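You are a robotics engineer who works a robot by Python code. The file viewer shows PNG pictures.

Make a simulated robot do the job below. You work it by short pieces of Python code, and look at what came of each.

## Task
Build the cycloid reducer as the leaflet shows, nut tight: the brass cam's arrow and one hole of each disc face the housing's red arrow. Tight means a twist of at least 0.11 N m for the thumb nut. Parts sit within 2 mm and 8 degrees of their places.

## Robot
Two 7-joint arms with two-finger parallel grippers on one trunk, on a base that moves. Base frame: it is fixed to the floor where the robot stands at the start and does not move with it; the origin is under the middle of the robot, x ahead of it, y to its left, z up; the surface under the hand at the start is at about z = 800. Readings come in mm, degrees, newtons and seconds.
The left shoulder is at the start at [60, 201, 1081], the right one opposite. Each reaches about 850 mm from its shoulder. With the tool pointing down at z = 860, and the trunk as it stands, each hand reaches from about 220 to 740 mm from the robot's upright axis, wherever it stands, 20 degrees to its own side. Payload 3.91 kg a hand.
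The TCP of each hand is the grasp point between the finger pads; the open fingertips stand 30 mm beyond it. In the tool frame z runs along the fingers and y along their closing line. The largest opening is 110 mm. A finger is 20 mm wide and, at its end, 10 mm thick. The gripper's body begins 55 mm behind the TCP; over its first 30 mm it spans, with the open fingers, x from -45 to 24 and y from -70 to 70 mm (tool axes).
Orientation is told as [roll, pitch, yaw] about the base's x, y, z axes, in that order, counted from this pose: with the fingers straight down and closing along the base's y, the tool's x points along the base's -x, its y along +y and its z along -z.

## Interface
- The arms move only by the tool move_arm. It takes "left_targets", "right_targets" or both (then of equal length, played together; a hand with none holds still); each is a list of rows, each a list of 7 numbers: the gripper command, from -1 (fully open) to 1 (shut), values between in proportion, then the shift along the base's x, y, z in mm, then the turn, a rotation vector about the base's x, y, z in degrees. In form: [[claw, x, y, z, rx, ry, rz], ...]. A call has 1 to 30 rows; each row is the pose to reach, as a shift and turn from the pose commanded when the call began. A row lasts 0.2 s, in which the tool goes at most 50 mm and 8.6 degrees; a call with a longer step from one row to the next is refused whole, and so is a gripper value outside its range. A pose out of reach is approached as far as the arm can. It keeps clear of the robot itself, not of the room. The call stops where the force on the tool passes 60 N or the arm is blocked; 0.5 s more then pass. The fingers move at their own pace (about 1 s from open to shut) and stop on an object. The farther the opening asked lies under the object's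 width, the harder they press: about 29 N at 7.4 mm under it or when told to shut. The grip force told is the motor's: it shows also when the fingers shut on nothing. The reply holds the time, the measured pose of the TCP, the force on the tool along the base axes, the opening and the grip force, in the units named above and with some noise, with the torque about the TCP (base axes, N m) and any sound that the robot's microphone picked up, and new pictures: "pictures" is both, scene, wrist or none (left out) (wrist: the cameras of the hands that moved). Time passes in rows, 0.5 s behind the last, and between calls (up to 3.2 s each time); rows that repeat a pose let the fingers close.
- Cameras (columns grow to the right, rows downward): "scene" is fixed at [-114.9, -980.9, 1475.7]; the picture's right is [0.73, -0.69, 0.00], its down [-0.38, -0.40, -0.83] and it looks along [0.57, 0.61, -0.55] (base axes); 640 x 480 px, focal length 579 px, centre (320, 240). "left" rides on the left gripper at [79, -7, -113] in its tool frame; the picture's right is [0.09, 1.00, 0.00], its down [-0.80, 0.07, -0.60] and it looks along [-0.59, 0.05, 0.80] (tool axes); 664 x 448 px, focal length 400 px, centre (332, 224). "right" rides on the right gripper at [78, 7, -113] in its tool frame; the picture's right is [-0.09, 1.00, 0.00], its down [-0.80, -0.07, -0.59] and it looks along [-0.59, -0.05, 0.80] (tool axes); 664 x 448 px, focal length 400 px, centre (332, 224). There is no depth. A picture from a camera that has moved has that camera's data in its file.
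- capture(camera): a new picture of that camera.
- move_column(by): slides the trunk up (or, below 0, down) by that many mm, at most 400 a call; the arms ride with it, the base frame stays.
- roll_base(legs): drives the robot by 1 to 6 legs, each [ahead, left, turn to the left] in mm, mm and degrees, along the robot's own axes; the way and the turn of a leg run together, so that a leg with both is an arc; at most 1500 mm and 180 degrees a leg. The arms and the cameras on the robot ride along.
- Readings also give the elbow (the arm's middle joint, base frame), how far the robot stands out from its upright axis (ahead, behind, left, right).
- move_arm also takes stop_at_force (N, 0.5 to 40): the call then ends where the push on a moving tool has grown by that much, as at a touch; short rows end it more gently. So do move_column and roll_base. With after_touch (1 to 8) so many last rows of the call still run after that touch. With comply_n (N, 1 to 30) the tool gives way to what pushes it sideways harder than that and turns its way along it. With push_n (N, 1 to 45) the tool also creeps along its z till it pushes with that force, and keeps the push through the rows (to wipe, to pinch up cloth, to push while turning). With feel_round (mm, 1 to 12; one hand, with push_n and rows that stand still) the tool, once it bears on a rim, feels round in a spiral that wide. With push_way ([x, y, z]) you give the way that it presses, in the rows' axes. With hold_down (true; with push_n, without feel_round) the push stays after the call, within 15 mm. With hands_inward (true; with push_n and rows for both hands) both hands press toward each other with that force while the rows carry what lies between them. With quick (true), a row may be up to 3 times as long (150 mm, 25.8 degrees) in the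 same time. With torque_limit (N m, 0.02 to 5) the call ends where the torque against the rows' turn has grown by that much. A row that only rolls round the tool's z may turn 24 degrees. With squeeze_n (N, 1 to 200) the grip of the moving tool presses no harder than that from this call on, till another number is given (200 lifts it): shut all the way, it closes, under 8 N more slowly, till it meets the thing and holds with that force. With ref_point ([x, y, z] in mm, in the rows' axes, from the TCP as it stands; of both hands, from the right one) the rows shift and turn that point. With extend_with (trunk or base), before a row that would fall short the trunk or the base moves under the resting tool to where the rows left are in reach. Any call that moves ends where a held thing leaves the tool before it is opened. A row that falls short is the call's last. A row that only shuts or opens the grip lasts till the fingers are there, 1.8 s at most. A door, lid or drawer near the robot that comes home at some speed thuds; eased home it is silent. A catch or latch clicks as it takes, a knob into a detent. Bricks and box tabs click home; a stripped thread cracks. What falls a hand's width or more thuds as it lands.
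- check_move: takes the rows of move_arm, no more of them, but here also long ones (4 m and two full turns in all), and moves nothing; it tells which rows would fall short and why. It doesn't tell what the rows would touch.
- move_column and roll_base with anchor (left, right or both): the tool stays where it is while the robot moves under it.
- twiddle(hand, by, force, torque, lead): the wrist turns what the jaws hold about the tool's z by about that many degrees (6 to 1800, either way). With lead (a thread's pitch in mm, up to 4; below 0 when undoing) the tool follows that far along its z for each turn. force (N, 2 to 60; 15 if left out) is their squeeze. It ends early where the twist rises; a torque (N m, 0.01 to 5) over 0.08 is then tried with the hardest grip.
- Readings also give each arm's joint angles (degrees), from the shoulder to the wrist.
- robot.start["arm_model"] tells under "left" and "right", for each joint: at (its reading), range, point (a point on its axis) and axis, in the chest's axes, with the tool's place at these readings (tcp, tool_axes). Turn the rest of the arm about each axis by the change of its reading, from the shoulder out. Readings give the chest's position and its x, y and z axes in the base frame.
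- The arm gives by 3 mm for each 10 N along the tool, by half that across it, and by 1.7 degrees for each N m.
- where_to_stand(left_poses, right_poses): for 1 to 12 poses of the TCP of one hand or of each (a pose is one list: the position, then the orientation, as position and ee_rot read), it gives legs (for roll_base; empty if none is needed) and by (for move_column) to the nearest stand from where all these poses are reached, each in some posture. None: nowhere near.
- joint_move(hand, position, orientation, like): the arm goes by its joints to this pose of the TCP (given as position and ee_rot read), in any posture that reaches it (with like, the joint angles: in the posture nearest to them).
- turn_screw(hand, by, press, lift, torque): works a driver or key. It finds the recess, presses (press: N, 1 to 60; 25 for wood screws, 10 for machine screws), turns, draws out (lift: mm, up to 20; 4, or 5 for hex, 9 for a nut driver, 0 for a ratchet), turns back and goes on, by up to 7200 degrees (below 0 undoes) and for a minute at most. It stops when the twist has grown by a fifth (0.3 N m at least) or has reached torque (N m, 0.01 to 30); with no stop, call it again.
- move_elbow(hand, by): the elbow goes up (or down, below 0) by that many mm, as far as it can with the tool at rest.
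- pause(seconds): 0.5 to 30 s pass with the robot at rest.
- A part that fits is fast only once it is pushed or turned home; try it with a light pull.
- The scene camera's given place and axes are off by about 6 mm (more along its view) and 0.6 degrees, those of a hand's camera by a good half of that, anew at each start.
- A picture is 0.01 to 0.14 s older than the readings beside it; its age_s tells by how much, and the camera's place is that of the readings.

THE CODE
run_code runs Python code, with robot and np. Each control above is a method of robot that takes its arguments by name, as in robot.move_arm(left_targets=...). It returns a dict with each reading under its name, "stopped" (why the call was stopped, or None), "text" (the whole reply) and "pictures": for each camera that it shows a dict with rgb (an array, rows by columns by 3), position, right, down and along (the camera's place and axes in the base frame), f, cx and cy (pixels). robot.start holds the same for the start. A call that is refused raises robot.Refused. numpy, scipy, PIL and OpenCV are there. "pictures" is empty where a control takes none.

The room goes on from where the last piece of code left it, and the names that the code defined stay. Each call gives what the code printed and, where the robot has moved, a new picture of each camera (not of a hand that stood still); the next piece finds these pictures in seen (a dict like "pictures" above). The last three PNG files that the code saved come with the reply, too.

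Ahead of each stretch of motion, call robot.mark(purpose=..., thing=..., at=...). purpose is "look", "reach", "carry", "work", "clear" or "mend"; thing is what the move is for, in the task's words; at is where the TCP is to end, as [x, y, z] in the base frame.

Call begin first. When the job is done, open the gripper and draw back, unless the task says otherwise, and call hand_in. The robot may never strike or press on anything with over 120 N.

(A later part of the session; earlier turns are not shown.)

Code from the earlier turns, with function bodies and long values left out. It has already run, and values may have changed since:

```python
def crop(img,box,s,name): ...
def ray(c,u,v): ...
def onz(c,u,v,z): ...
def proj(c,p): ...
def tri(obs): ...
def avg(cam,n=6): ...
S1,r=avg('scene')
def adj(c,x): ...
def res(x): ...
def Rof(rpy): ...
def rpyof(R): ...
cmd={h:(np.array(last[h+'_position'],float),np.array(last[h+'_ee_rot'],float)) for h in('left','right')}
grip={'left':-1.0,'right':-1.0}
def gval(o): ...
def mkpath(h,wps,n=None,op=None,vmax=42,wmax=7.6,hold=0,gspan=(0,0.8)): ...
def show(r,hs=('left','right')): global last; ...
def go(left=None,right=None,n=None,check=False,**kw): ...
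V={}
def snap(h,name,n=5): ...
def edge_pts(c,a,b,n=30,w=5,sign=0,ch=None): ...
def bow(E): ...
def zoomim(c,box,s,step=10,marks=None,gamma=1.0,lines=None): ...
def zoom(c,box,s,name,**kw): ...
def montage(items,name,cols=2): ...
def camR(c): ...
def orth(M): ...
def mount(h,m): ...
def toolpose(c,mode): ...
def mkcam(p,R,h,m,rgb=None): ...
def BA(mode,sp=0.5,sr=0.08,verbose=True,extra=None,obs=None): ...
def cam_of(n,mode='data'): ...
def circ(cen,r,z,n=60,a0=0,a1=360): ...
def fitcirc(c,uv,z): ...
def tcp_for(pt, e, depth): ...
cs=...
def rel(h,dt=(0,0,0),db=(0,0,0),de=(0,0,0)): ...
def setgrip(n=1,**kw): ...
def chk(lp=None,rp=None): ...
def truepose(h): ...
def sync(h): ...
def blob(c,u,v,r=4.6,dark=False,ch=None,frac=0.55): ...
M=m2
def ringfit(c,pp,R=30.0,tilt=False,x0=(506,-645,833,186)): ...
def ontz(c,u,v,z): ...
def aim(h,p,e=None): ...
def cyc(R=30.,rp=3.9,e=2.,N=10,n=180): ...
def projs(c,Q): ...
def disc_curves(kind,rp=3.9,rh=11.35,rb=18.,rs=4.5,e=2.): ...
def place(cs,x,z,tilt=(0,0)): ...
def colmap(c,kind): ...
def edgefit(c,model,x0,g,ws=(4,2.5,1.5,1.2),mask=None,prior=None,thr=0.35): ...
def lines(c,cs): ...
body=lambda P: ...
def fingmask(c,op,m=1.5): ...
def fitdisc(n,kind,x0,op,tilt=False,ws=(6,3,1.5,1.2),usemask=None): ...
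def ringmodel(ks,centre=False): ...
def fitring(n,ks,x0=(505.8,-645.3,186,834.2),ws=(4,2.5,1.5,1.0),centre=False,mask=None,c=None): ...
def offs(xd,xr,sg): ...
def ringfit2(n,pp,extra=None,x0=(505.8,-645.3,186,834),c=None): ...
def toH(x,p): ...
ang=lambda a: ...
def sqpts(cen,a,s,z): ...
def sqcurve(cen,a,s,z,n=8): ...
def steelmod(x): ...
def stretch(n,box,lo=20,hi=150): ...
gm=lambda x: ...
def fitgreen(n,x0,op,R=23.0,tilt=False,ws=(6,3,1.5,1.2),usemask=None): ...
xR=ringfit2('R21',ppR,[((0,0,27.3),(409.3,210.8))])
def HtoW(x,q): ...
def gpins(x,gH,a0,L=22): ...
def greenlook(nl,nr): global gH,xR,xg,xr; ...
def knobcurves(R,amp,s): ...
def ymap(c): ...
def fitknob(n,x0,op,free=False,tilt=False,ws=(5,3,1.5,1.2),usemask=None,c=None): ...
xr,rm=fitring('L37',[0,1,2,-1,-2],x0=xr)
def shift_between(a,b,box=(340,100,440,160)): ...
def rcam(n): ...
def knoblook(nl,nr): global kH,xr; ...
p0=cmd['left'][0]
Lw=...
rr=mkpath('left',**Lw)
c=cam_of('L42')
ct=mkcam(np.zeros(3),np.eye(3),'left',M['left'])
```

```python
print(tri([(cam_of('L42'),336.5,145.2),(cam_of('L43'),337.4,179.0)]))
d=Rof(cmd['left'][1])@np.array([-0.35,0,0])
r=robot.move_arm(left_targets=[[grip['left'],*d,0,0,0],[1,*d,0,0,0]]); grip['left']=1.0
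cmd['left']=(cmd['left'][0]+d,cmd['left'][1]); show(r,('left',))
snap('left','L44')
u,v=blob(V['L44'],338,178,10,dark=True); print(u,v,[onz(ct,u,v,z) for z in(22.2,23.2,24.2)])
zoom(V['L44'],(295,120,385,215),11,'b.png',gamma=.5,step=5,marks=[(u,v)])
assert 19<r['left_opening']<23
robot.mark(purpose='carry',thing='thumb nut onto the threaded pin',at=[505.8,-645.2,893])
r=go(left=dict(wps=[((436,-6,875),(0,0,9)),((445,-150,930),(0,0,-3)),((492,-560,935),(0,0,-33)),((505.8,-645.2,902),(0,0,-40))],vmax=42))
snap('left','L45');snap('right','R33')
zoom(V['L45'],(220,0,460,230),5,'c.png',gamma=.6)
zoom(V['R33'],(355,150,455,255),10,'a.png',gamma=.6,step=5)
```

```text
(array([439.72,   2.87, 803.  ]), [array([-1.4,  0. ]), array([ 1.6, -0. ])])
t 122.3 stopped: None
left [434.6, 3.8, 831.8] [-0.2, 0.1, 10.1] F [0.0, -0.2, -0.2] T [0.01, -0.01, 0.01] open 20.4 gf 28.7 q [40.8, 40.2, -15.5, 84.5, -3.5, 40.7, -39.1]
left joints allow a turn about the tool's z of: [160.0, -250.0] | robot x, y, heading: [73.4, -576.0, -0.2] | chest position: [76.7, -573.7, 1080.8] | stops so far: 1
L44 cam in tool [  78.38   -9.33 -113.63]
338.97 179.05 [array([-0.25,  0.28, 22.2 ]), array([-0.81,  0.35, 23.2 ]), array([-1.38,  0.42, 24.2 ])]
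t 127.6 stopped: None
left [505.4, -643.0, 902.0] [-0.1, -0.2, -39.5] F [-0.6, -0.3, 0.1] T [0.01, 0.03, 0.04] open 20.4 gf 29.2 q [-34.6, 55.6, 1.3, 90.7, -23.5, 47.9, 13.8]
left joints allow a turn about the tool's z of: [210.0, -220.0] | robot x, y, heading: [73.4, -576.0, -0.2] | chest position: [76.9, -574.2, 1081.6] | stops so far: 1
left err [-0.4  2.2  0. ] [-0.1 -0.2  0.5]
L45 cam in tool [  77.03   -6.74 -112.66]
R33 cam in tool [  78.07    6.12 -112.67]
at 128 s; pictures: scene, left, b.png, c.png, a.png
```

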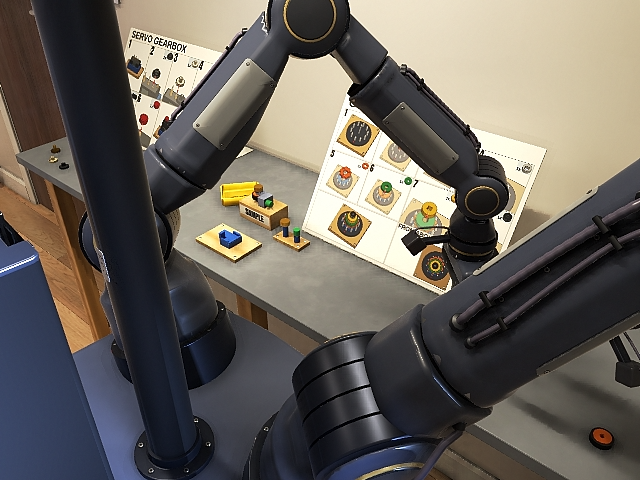

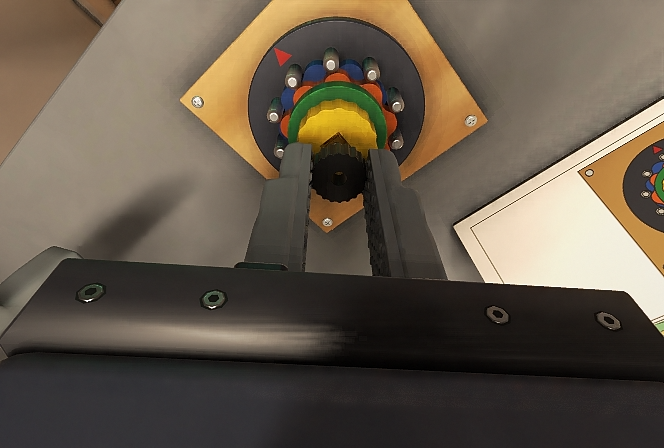

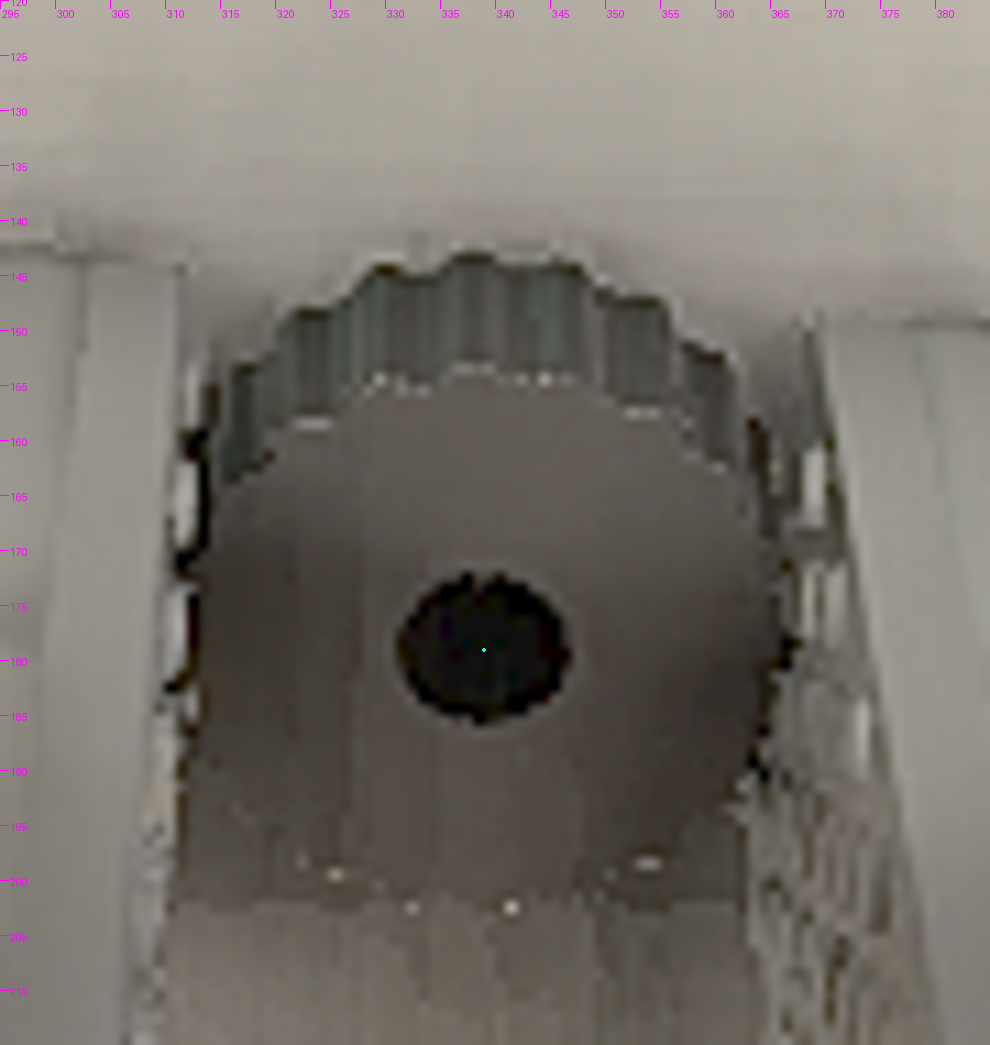

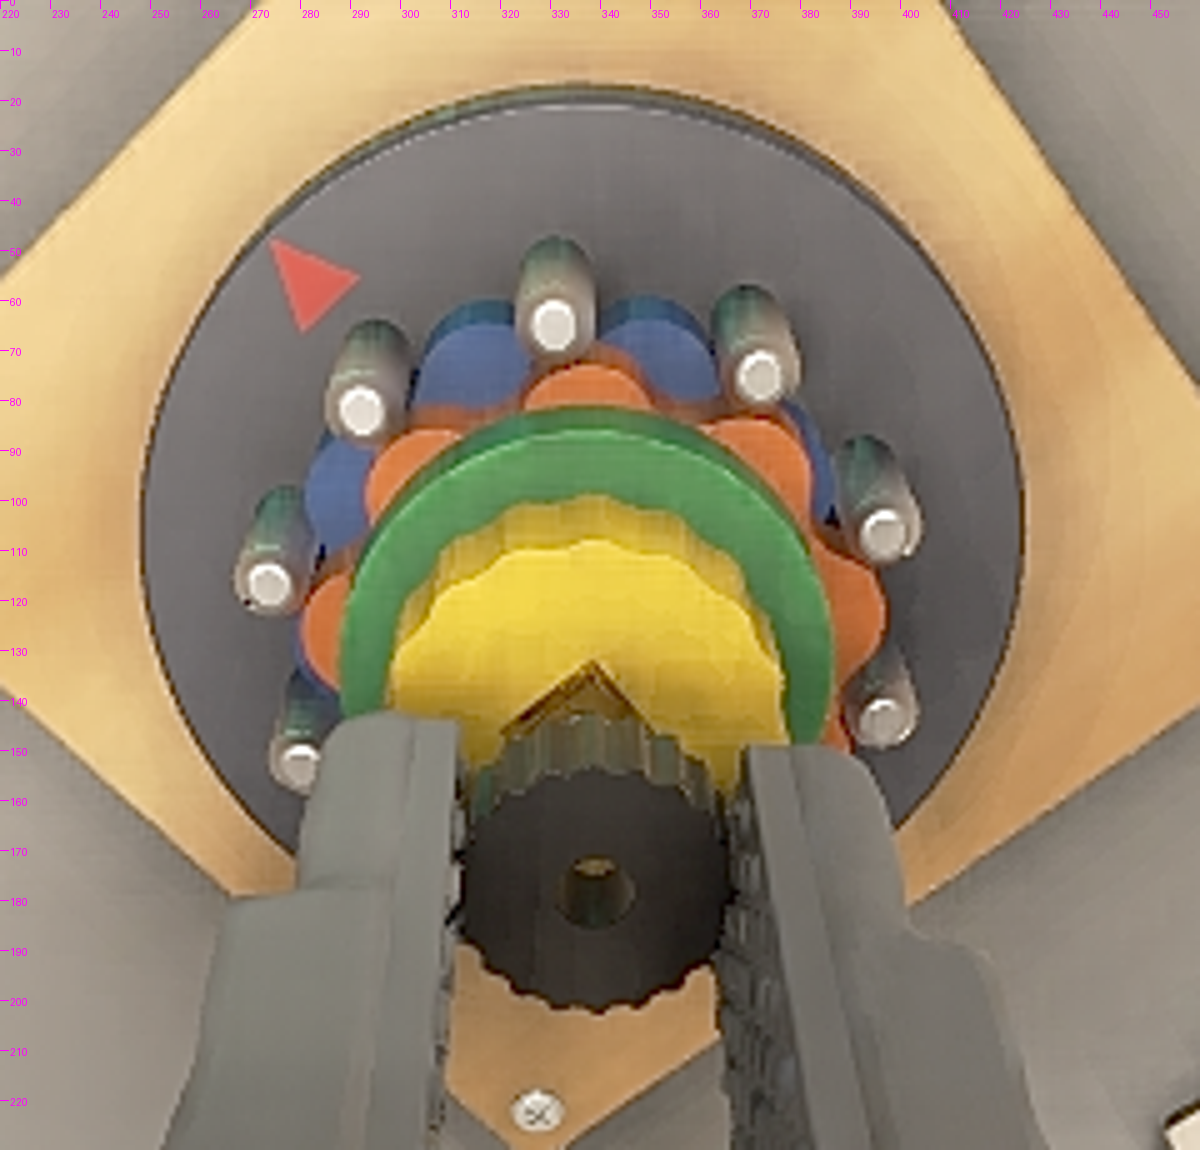

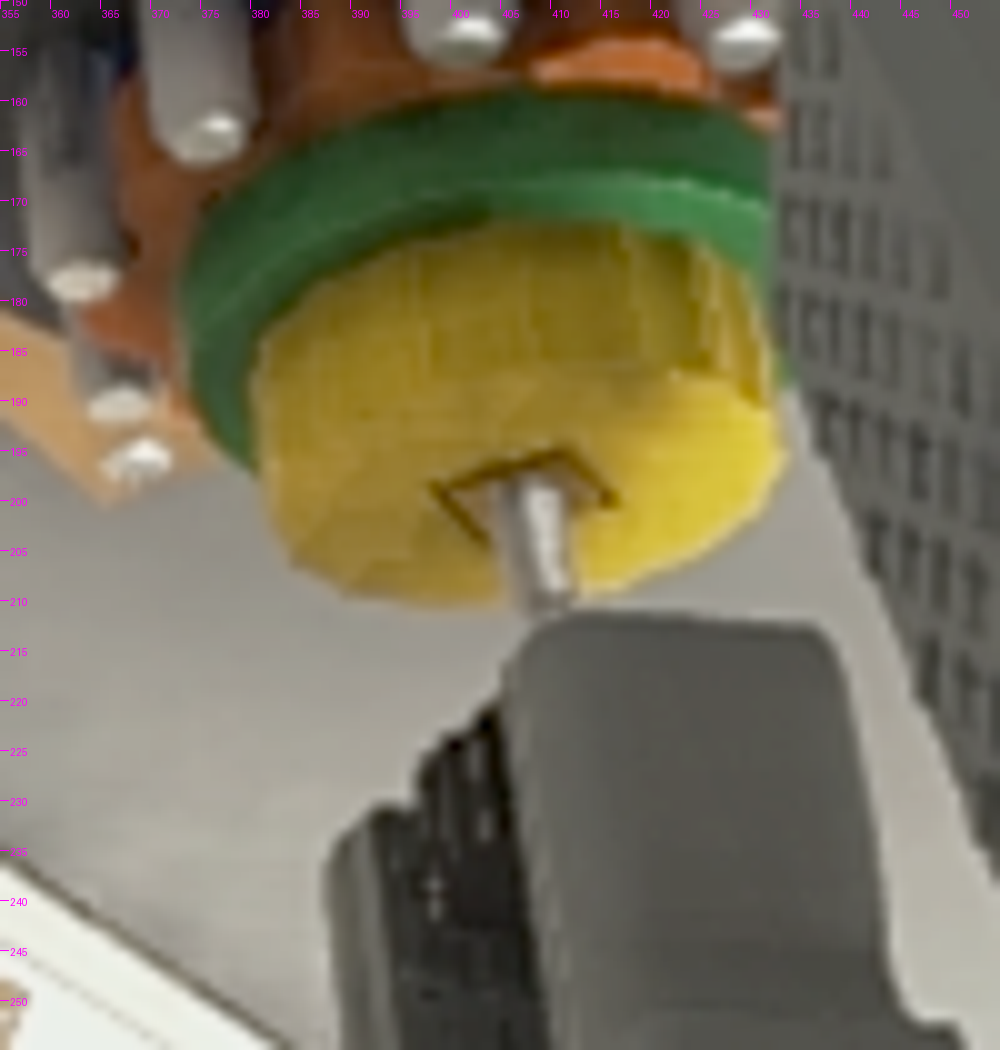

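```python
def nutlook(nl,nr,ks,draw=True):
    global xr
    c=cam_of(nl); cr=rcam(nr)
    xr,rm=fitring(nl,ks,x0=xr)
    nH=toH(xr,c['p']+c['R']@tN); print('nut top in housing axes',nH,'shift',xr[:2]-(c['p']+c['R']@tN)[:2],'TCP shift',xr[:2]-c['p'][:2])
    w=HtoW(xR,nH)
    zoom(cr,(365,165,445,255),11,'a.png',gamma=.5,step=5,lines=lines(cr,[circ(w[:2],11,w[2]),circ(w[:2],11,w[2]-9.7),circ(xR[:2],1.4,xR[3]+27.5)]))
    zoom(c,(220,10,460,240),5,'c.png',gamma=.6,lines=lines(c,ringmodel(ks,True)(xr)))
    return nH
tN=onz(ct,339,179,22.8); print(tN)
nH=nutlook('L45','R33',[-1,0,1,2,3,4])
```

```text
[-0.56  0.33 22.8 ]
L45 ring [ 506.13 -644.35  186.05  833.83    1.99    1.6 ] rms 0.22 105 in tool [ 0.13 -0.28 67.7 ]
nut top in housing axes [-0.96 -0.08 44.9 ] shift [-0.94 -0.18] TCP shift [-0.31 -0.37]
at 128 s; pictures: a.png, c.png
```

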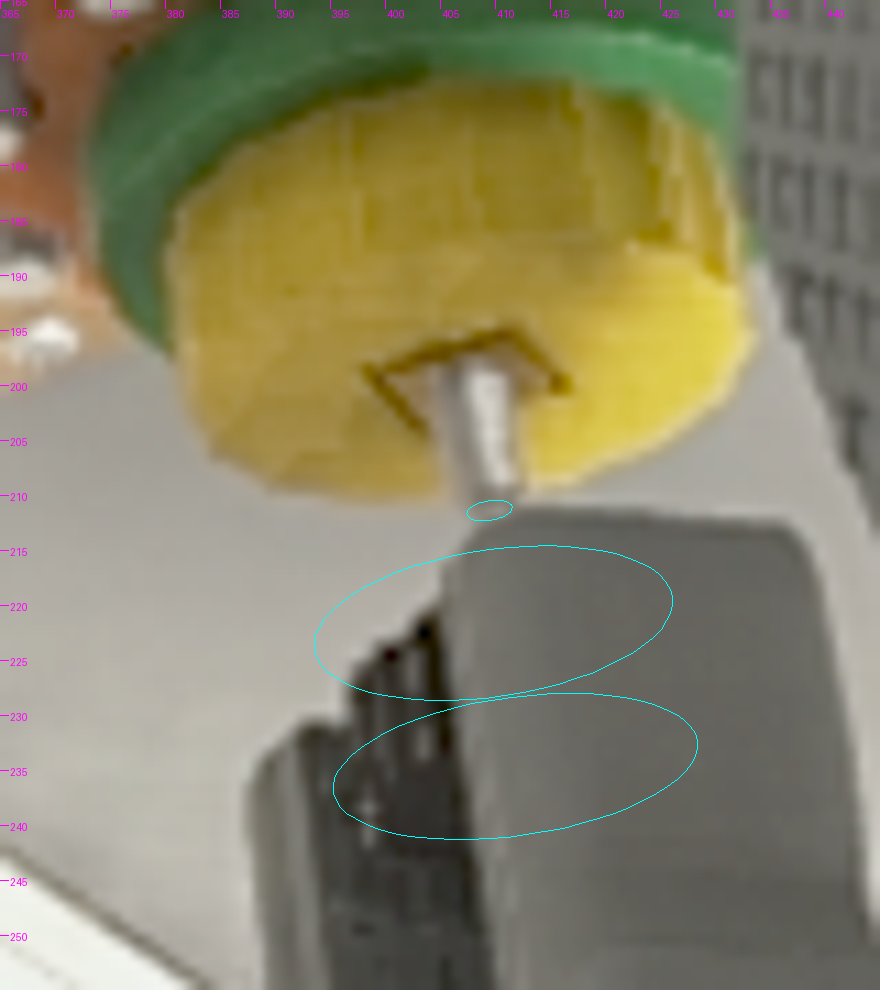

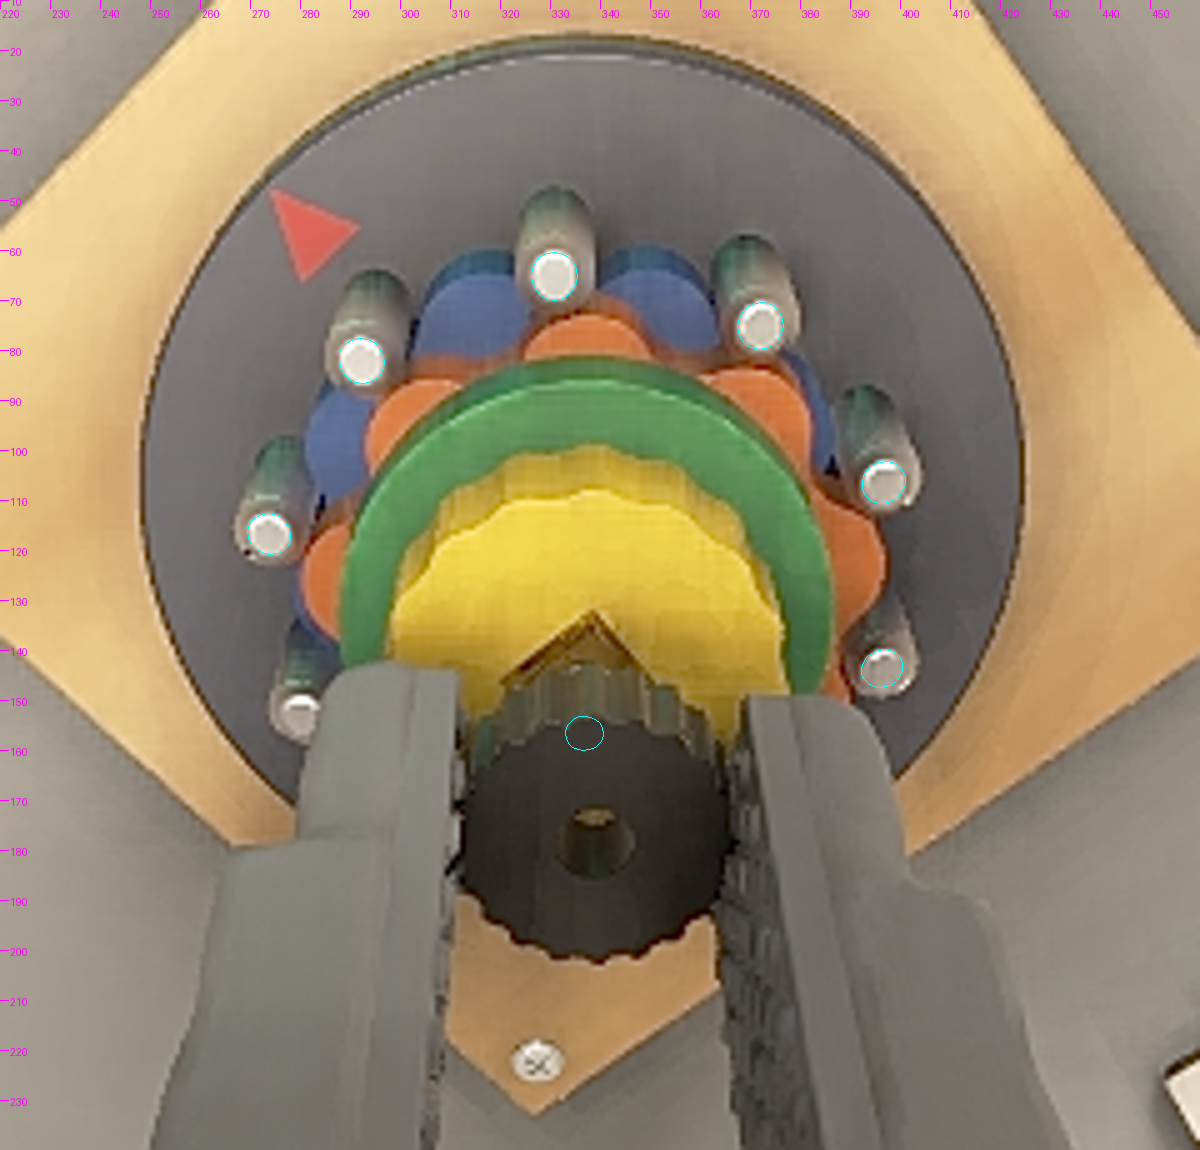

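```python
snap('right','R33b',n=16); cr=rcam('R33b'); c=cam_of('L45')
def T2R(q): return HtoW(xR,toH(xr,c['p']+c['R']@np.array(q,float)))
ims=[]
for z in(22.8,21,19.3):
    q=onz(ct,339,179,z); w=T2R(q); R_=11*( (q-ct['position'])@ct['along'])/155.5
    L=[projs(cr,[T2R((x,s*y,30)) for x,y in((-9.7,11),(9.7,11),(9.7,20.5),(-9.7,20.5),(-9.7,11))]) for s in(-1,1)]
    L+=lines(cr,[circ(w[:2],R_,w[2]),circ(w[:2],R_,w[2]-9.5)])
    print(z,q,R_)
    ims.append((cr,(382,205,442,255),11,dict(gamma=.4,step=5,lines=L)))
ims.append((cr,(382,205,442,255),11,dict(gamma=.4,step=5)))
montage(ims,'a.png')
zoom(S1,(183,203,203,223),40,'b.png',gamma=.6,step=5)
zoom(V['R0'],(545,48,582,80),25,'c.png',gamma=.5,step=5)
```

```text
R33b cam in tool [  78.07    6.12 -112.67]
22.8 [-0.56  0.33 22.8 ] 10.932657684727944
21 [ 0.46  0.21 21.  ] 10.786923301106292
19.3 [ 1.42  0.09 19.3 ] 10.649285272130289
at 128 s; pictures: a.png, b.png, c.png
```

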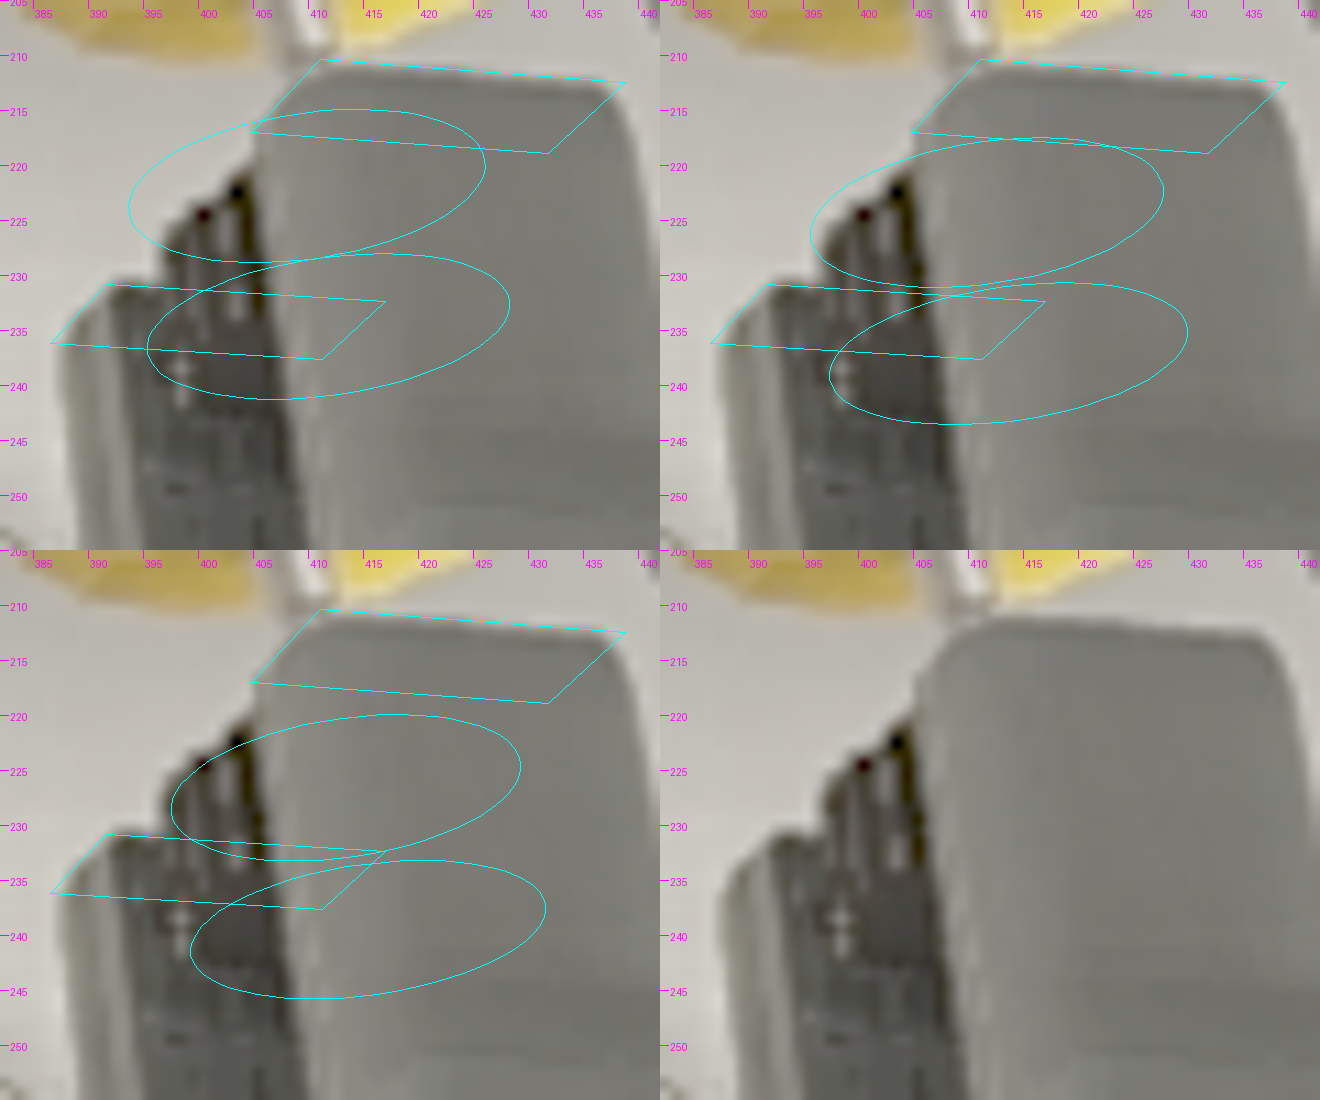

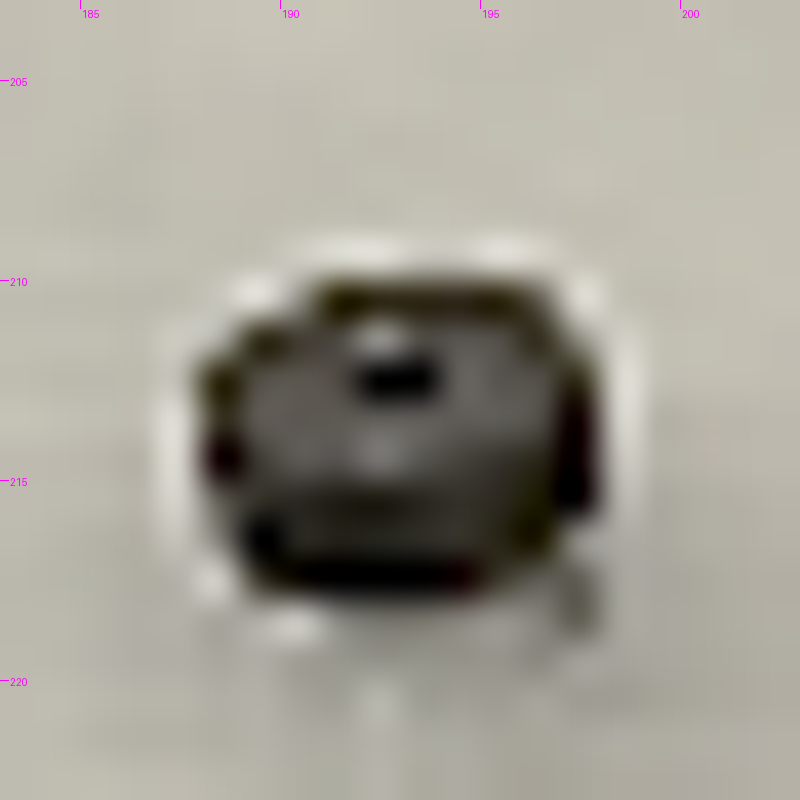

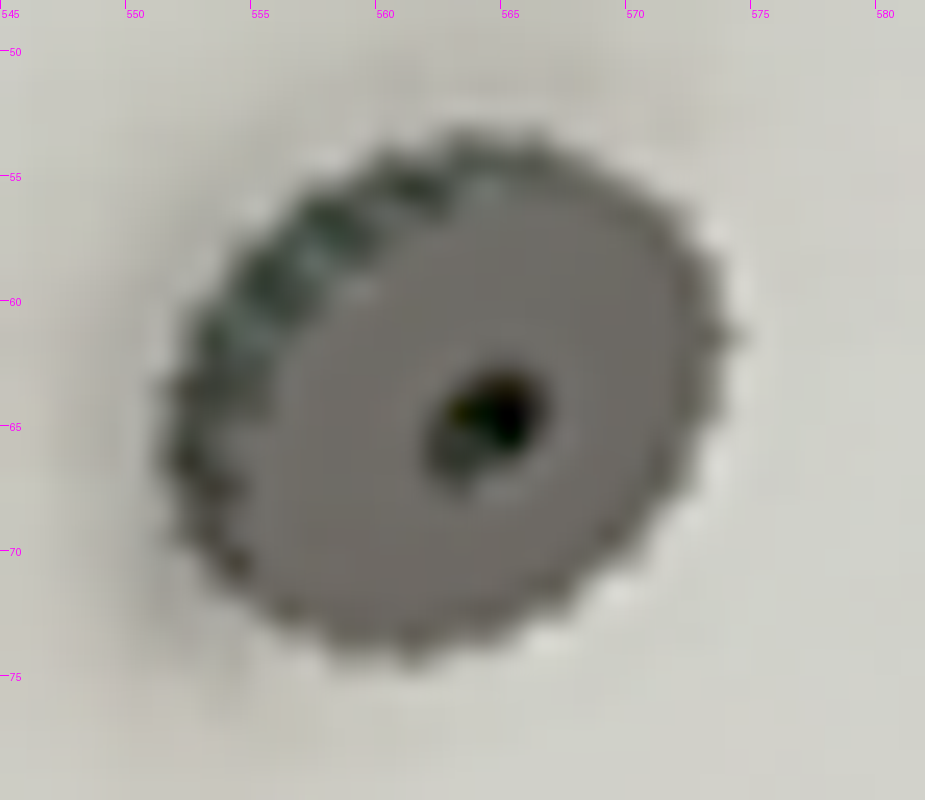

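```python
import inspect
tN=np.array([0.7,0.17,20.5])
snap('left','L46'); snap('right','R34')
nH=nutlook('L46','R34',[-1,0,1,2,3,4])
from PIL import Image
Image.fromarray(np.clip(V['R34']['rgb'],0,255).astype('uint8')).save('b.png')
print(xr,xR)
```

```text
L46 cam in tool [  77.03   -6.74 -112.66]
R34 cam in tool [  78.07    6.12 -112.67]
L46 ring [ 506.13 -644.35  186.04  833.83    1.99    1.6 ] rms 0.23 105 in tool [ 0.14 -0.28 67.71]
nut top in housing axes [ 0.04 -0.88 47.2 ] shift [ 0.13 -0.87] TCP shift [-0.31 -0.37]
[ 506.13 -644.35  186.04  833.83    1.99    1.6 ] [ 505.69 -645.45  185.95  832.96]
at 128 s; pictures: a.png, c.png, b.png
```

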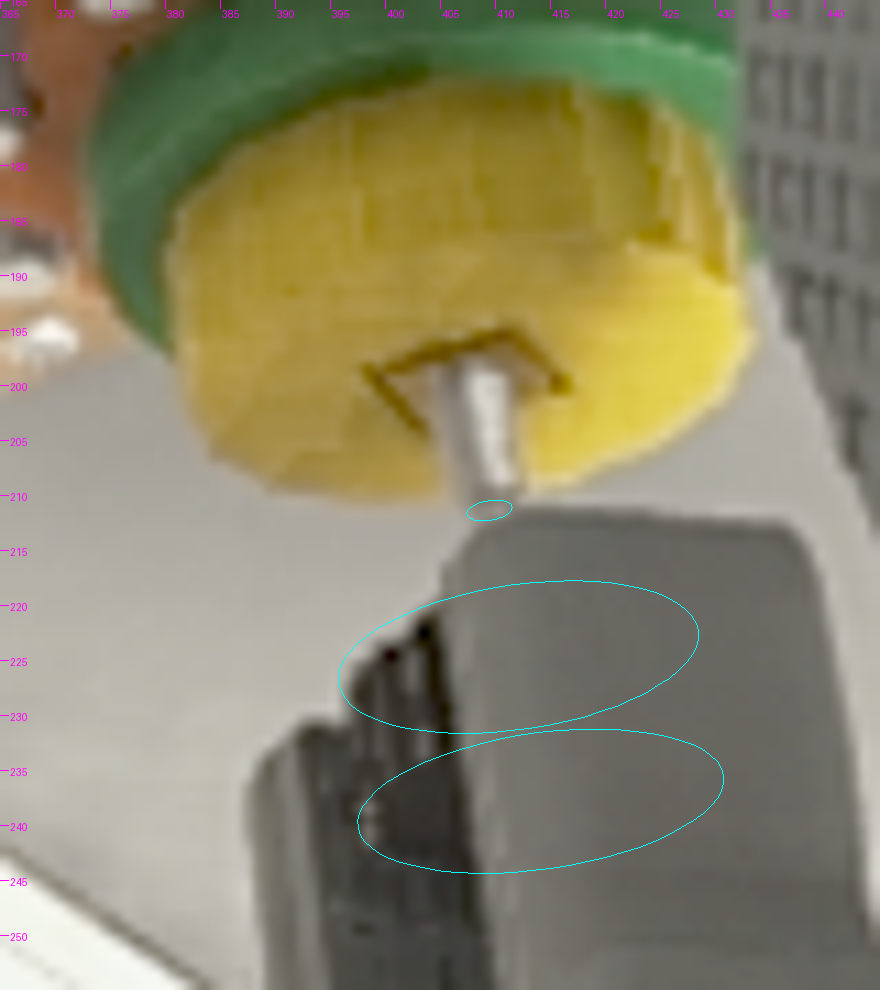

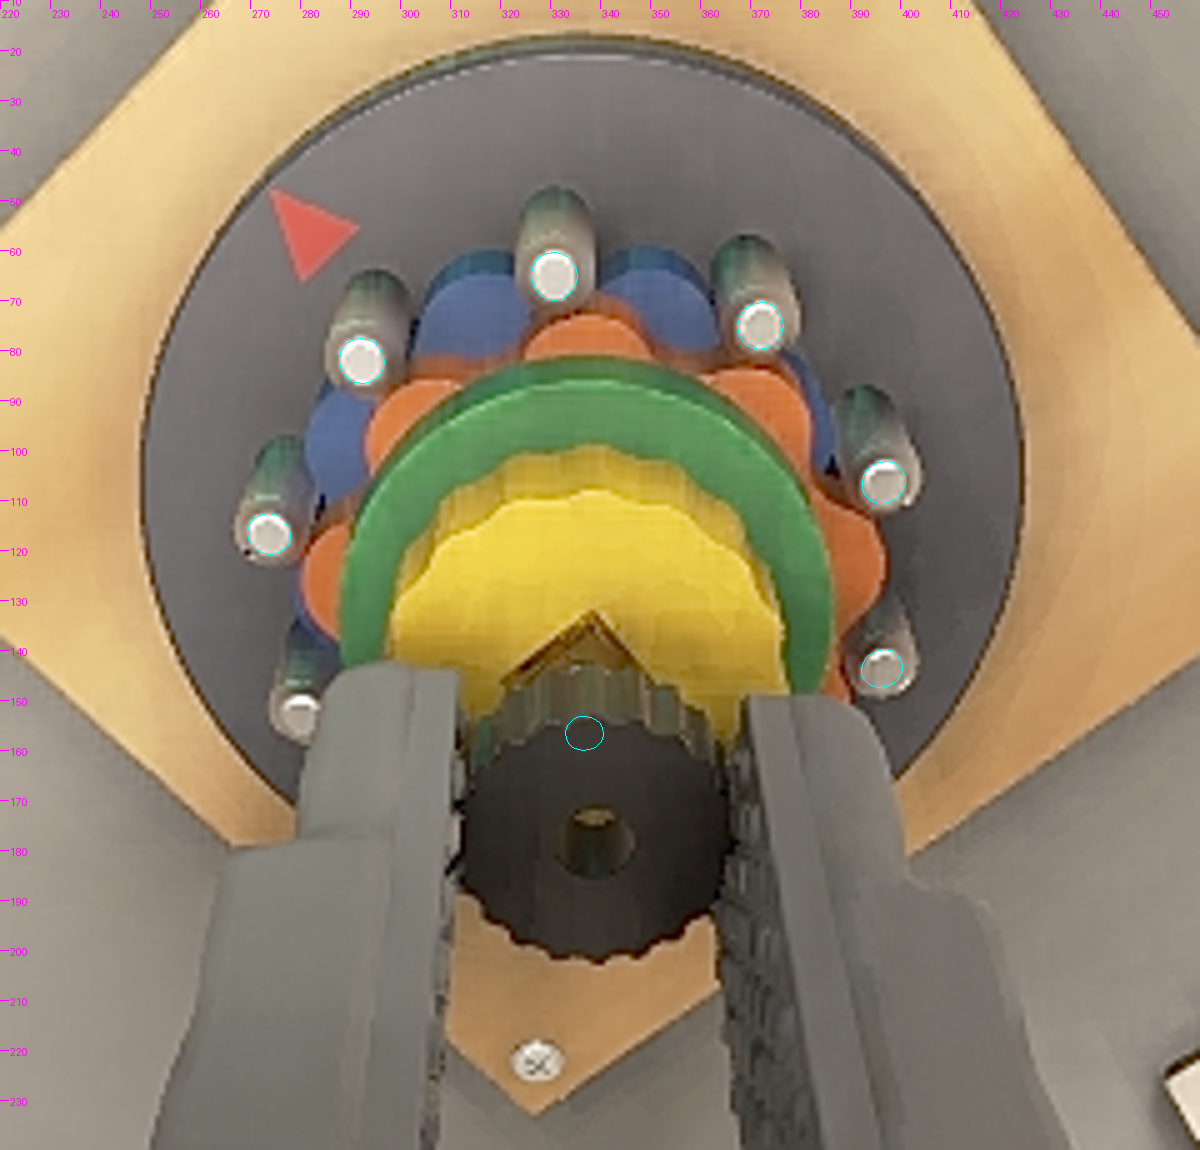

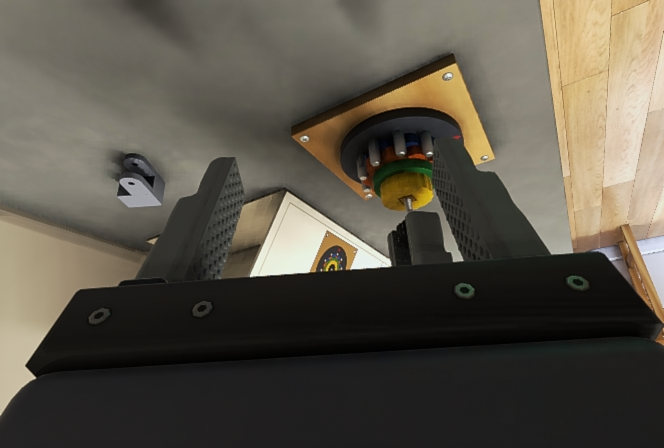

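```python
robot.mark(purpose="carry",thing="black thumb nut",at=[505.7,-645.8,889])
r=go(left=dict(wps=[((505.75,-645.75,896),(0,0,-40)),((505.75,-645.75,887),(0,0,-40))],vmax=1.5),stop_at_force=3)
print(r['text'])
snap('left','L47'); snap('right','R35')
nH=nutlook('L47','R35',[-1,0,1,2,3,4])
```

```text
t 130.6 stopped: stopped in row 12 (left hand): the force on the tool changed by as much as was asked; the commanded pose now lies on the row's line, as far along as the tool got
left [505.0, -644.4, 889.4] [-0.1, -0.1, -39.5] F [-0.3, 0.1, -0.8] T [0.01, 0.04, 0.01] open 20.4 gf 28.9 q [-34.5, 57.1, 0.9, 90.6, -23.8, 46.5, 14.1]
left joints allow a turn about the tool's z of: [210.0, -220.0] | robot x, y, heading: [73.4, -576.0, -0.2] | chest position: [76.9, -574.2, 1081.5] | stops so far: 1 | stopped in row 12 (left hand): the force on the tool changed by as much as was asked; the commanded pose now lies on the row's line, as far along as the tool got
left err [0. 0. 0.] [0. 0. 0.]
t: 130.6
left_position: [505.0, -644.4, 889.4]
left_ee_rot: [-0.1, -0.1, -39.5]
left_wrist_force: [-0.3, 0.1, -0.8]
left_wrist_torque: [0.01, 0.04, 0.01]
left_opening: 20.4
left_gripper_force: 28.9
left_joint angles: [-34.5, 57.1, 0.9, 90.6, -23.8, 46.5, 14.1]
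left_elbow: [369.6, -458.0, 1308.2]
right_position: [504.8, -775.0, 919.2]
right_ee_rot: [0.3, -28.4, 69.5]
right_wrist_force: [0.8, 0.4, 0.4]
right_wrist_torque: [0.0, 0.01, -0.02]
right_opening: 78.6
right_gripper_force: 0.0
right_joint angles: [27.8, 28.8, 17.7, 115.5, 0.6, 29.2, -84.5]
right_elbow: [280.8, -946.2, 1334.3]
left joints allow a turn about the tool's z of: [210.0, -220.0]
trunk travel left (down, up): [-526.0, 64.0]
robot x, y, heading: [73.4, -576.0, -0.2]
stands out: [486.0, 287.0, 297.0, 449.0]
chest position: [76.9, -574.2, 1081.5]
chest axes: [[1.0, 0.0002, -0.002], [-0.0002, 1.0, 0.0011], [0.002, -0.0011, 1.0]]
stops so far: 1
stopped in row 12 (left hand): the force on the tool changed by as much as was asked; the commanded pose now lies on the row's line, as far along as the tool got
L47 cam in tool [  77.16   -6.81 -112.62]
R35 cam in tool [  78.      6.02 -112.74]
L47 ring [ 505.42 -645.03  186.03  834.01    1.98    1.6 ] rms 0.25 99 in tool [ 0.76  0.1  54.98]
nut top in housing axes [-0.12 -0.1  34.48] shift [-0.11 -0.11] TCP shift [-0.56  0.41]
at 131 s; pictures: scene, left, a.png, c.png
```

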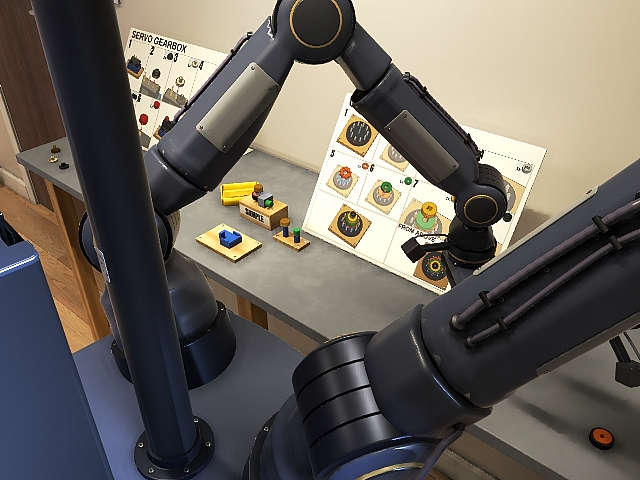

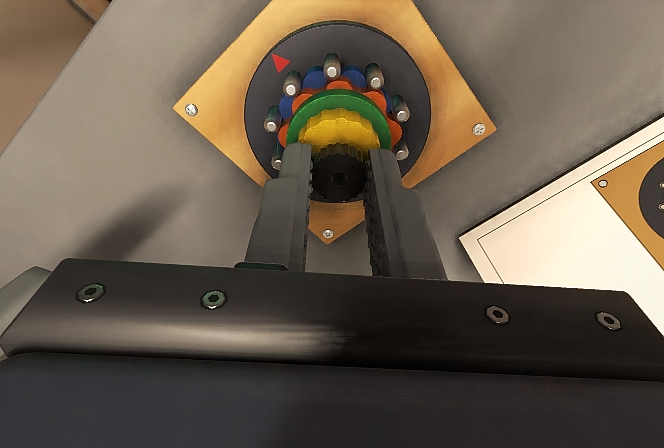

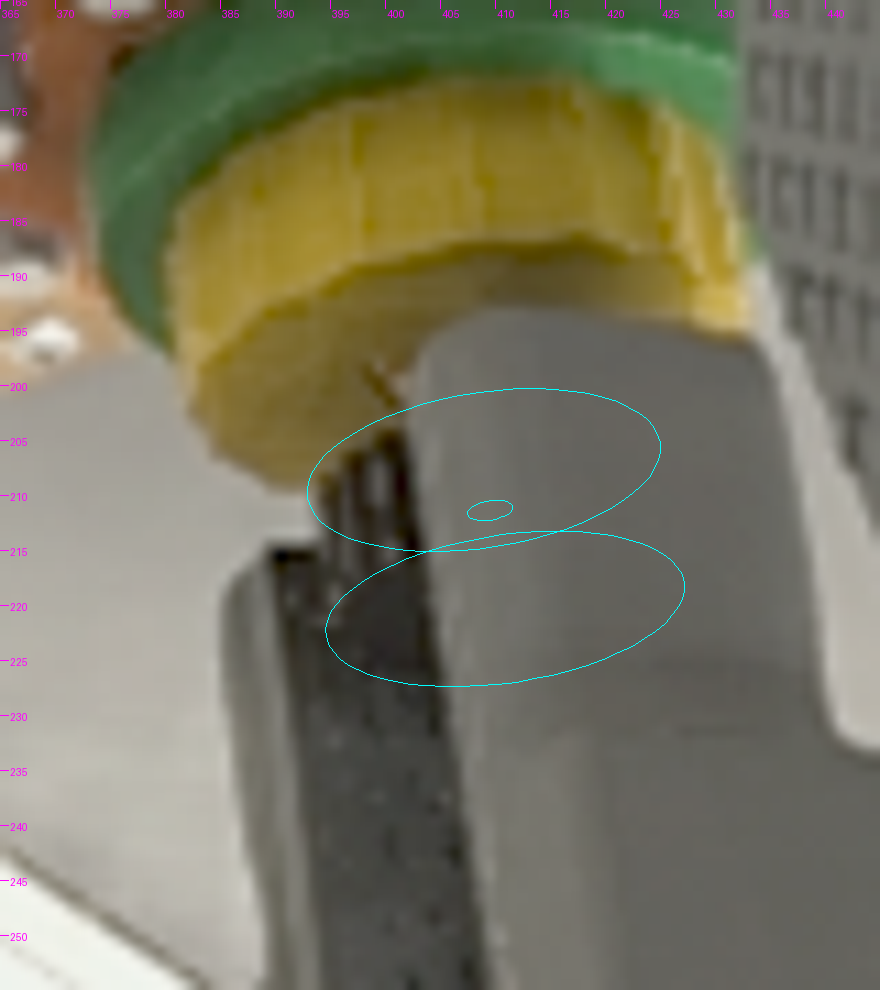

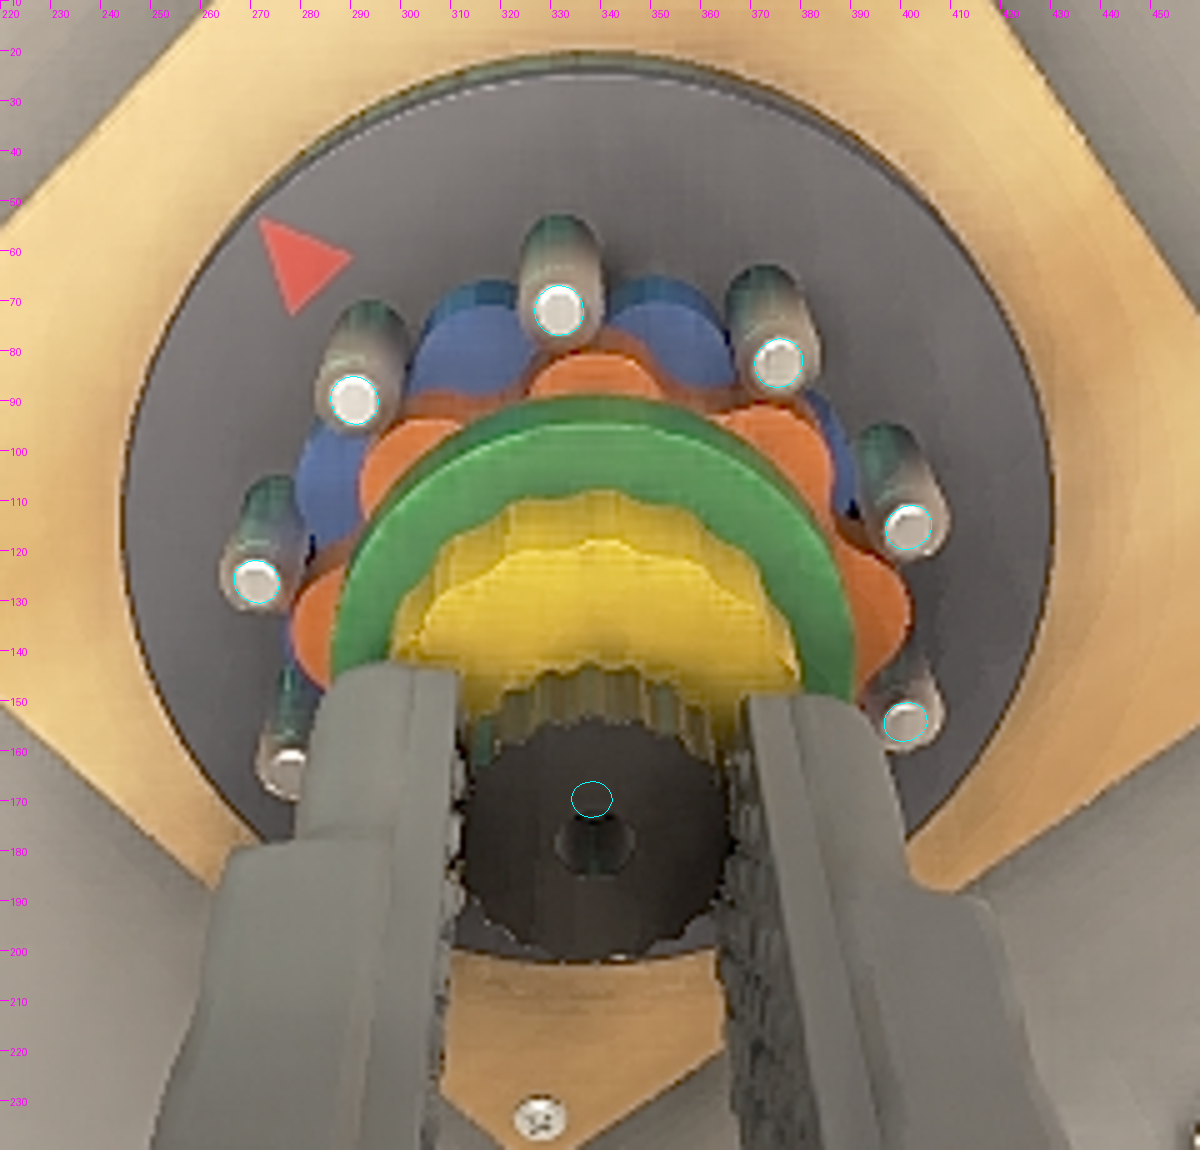

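```python
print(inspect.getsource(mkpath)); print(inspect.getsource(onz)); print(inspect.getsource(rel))
c=cam_of('L47')
for px in [(459,237),(500,294),(664,112)]:
    print(px,onz(c,px,799.3))
cr=cam_of('R35')
for px in [(287,189),(340,220),(390,253)]:
    print(px,onz(cr,px,799.3))
cs=seen['scene']
zoom(cs,(290,80,560,320),4,'a.png')
p0=cmd['left'][0]
go(left=dict(wps=[(p0,(0,0,-130)),(p0,(0,0,-220))]),check=True)
```

```text
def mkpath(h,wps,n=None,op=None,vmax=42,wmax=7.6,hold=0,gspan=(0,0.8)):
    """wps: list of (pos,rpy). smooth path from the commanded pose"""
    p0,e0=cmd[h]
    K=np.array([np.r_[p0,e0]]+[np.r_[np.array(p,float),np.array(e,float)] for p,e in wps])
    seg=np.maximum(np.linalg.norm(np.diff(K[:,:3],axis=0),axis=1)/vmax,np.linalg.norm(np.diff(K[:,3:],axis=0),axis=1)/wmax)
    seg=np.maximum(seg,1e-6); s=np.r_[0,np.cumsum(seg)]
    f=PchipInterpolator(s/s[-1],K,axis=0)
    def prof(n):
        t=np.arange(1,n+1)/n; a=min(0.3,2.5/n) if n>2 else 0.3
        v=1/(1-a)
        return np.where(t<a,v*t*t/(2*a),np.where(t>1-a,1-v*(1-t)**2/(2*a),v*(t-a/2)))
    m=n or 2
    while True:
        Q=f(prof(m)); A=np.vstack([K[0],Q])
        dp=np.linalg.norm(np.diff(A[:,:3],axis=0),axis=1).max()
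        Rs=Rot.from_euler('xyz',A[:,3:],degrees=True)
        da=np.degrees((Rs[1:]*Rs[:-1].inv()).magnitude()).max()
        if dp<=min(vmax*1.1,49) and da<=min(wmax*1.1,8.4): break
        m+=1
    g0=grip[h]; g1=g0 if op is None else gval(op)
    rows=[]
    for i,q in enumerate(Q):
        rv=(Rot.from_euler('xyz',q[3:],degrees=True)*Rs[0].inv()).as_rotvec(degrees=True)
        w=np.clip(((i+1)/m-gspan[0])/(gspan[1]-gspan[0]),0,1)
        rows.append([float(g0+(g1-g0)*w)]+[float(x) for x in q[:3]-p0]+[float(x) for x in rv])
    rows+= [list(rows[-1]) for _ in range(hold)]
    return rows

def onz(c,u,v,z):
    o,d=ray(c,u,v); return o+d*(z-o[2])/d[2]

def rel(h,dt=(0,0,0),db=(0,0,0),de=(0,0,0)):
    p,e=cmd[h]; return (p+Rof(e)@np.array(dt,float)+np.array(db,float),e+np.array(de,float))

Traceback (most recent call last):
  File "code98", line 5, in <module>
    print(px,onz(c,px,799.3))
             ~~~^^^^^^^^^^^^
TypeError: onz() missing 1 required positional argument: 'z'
at 131 s; pictures: none, as the robot has not moved
```

```python
c=cam_of('L47')
for px in [(459,237),(500,294),(664,112)]:
    print(px,onz(c,*px,799.3))
cr=cam_of('R35')
for px in [(287,189),(340,220),(390,253)]:
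    print(px,onz(cr,*px,799.3))
cs=seen['scene']
zoom(cs,(290,80,560,320),4,'a.png')
p0=cmd['left'][0]
go(left=dict(wps=[(p0,(0,0,-130)),(p0,(0,0,-220))]),check=True)
```

```text
(459, 237) [ 617.94 -627.49  799.3 ]
(500, 294) [ 682.96 -625.13  799.3 ]
(664, 112) [ 602.4  -505.75  799.3 ]
(287, 189) [ 617.58 -619.23  799.3 ]
(340, 220) [ 602.2  -534.82  799.3 ]
(390, 253) [ 585.73 -408.83  799.3 ]
25 rows every row is in reach
at 131 s; pictures: scene, a.png
```

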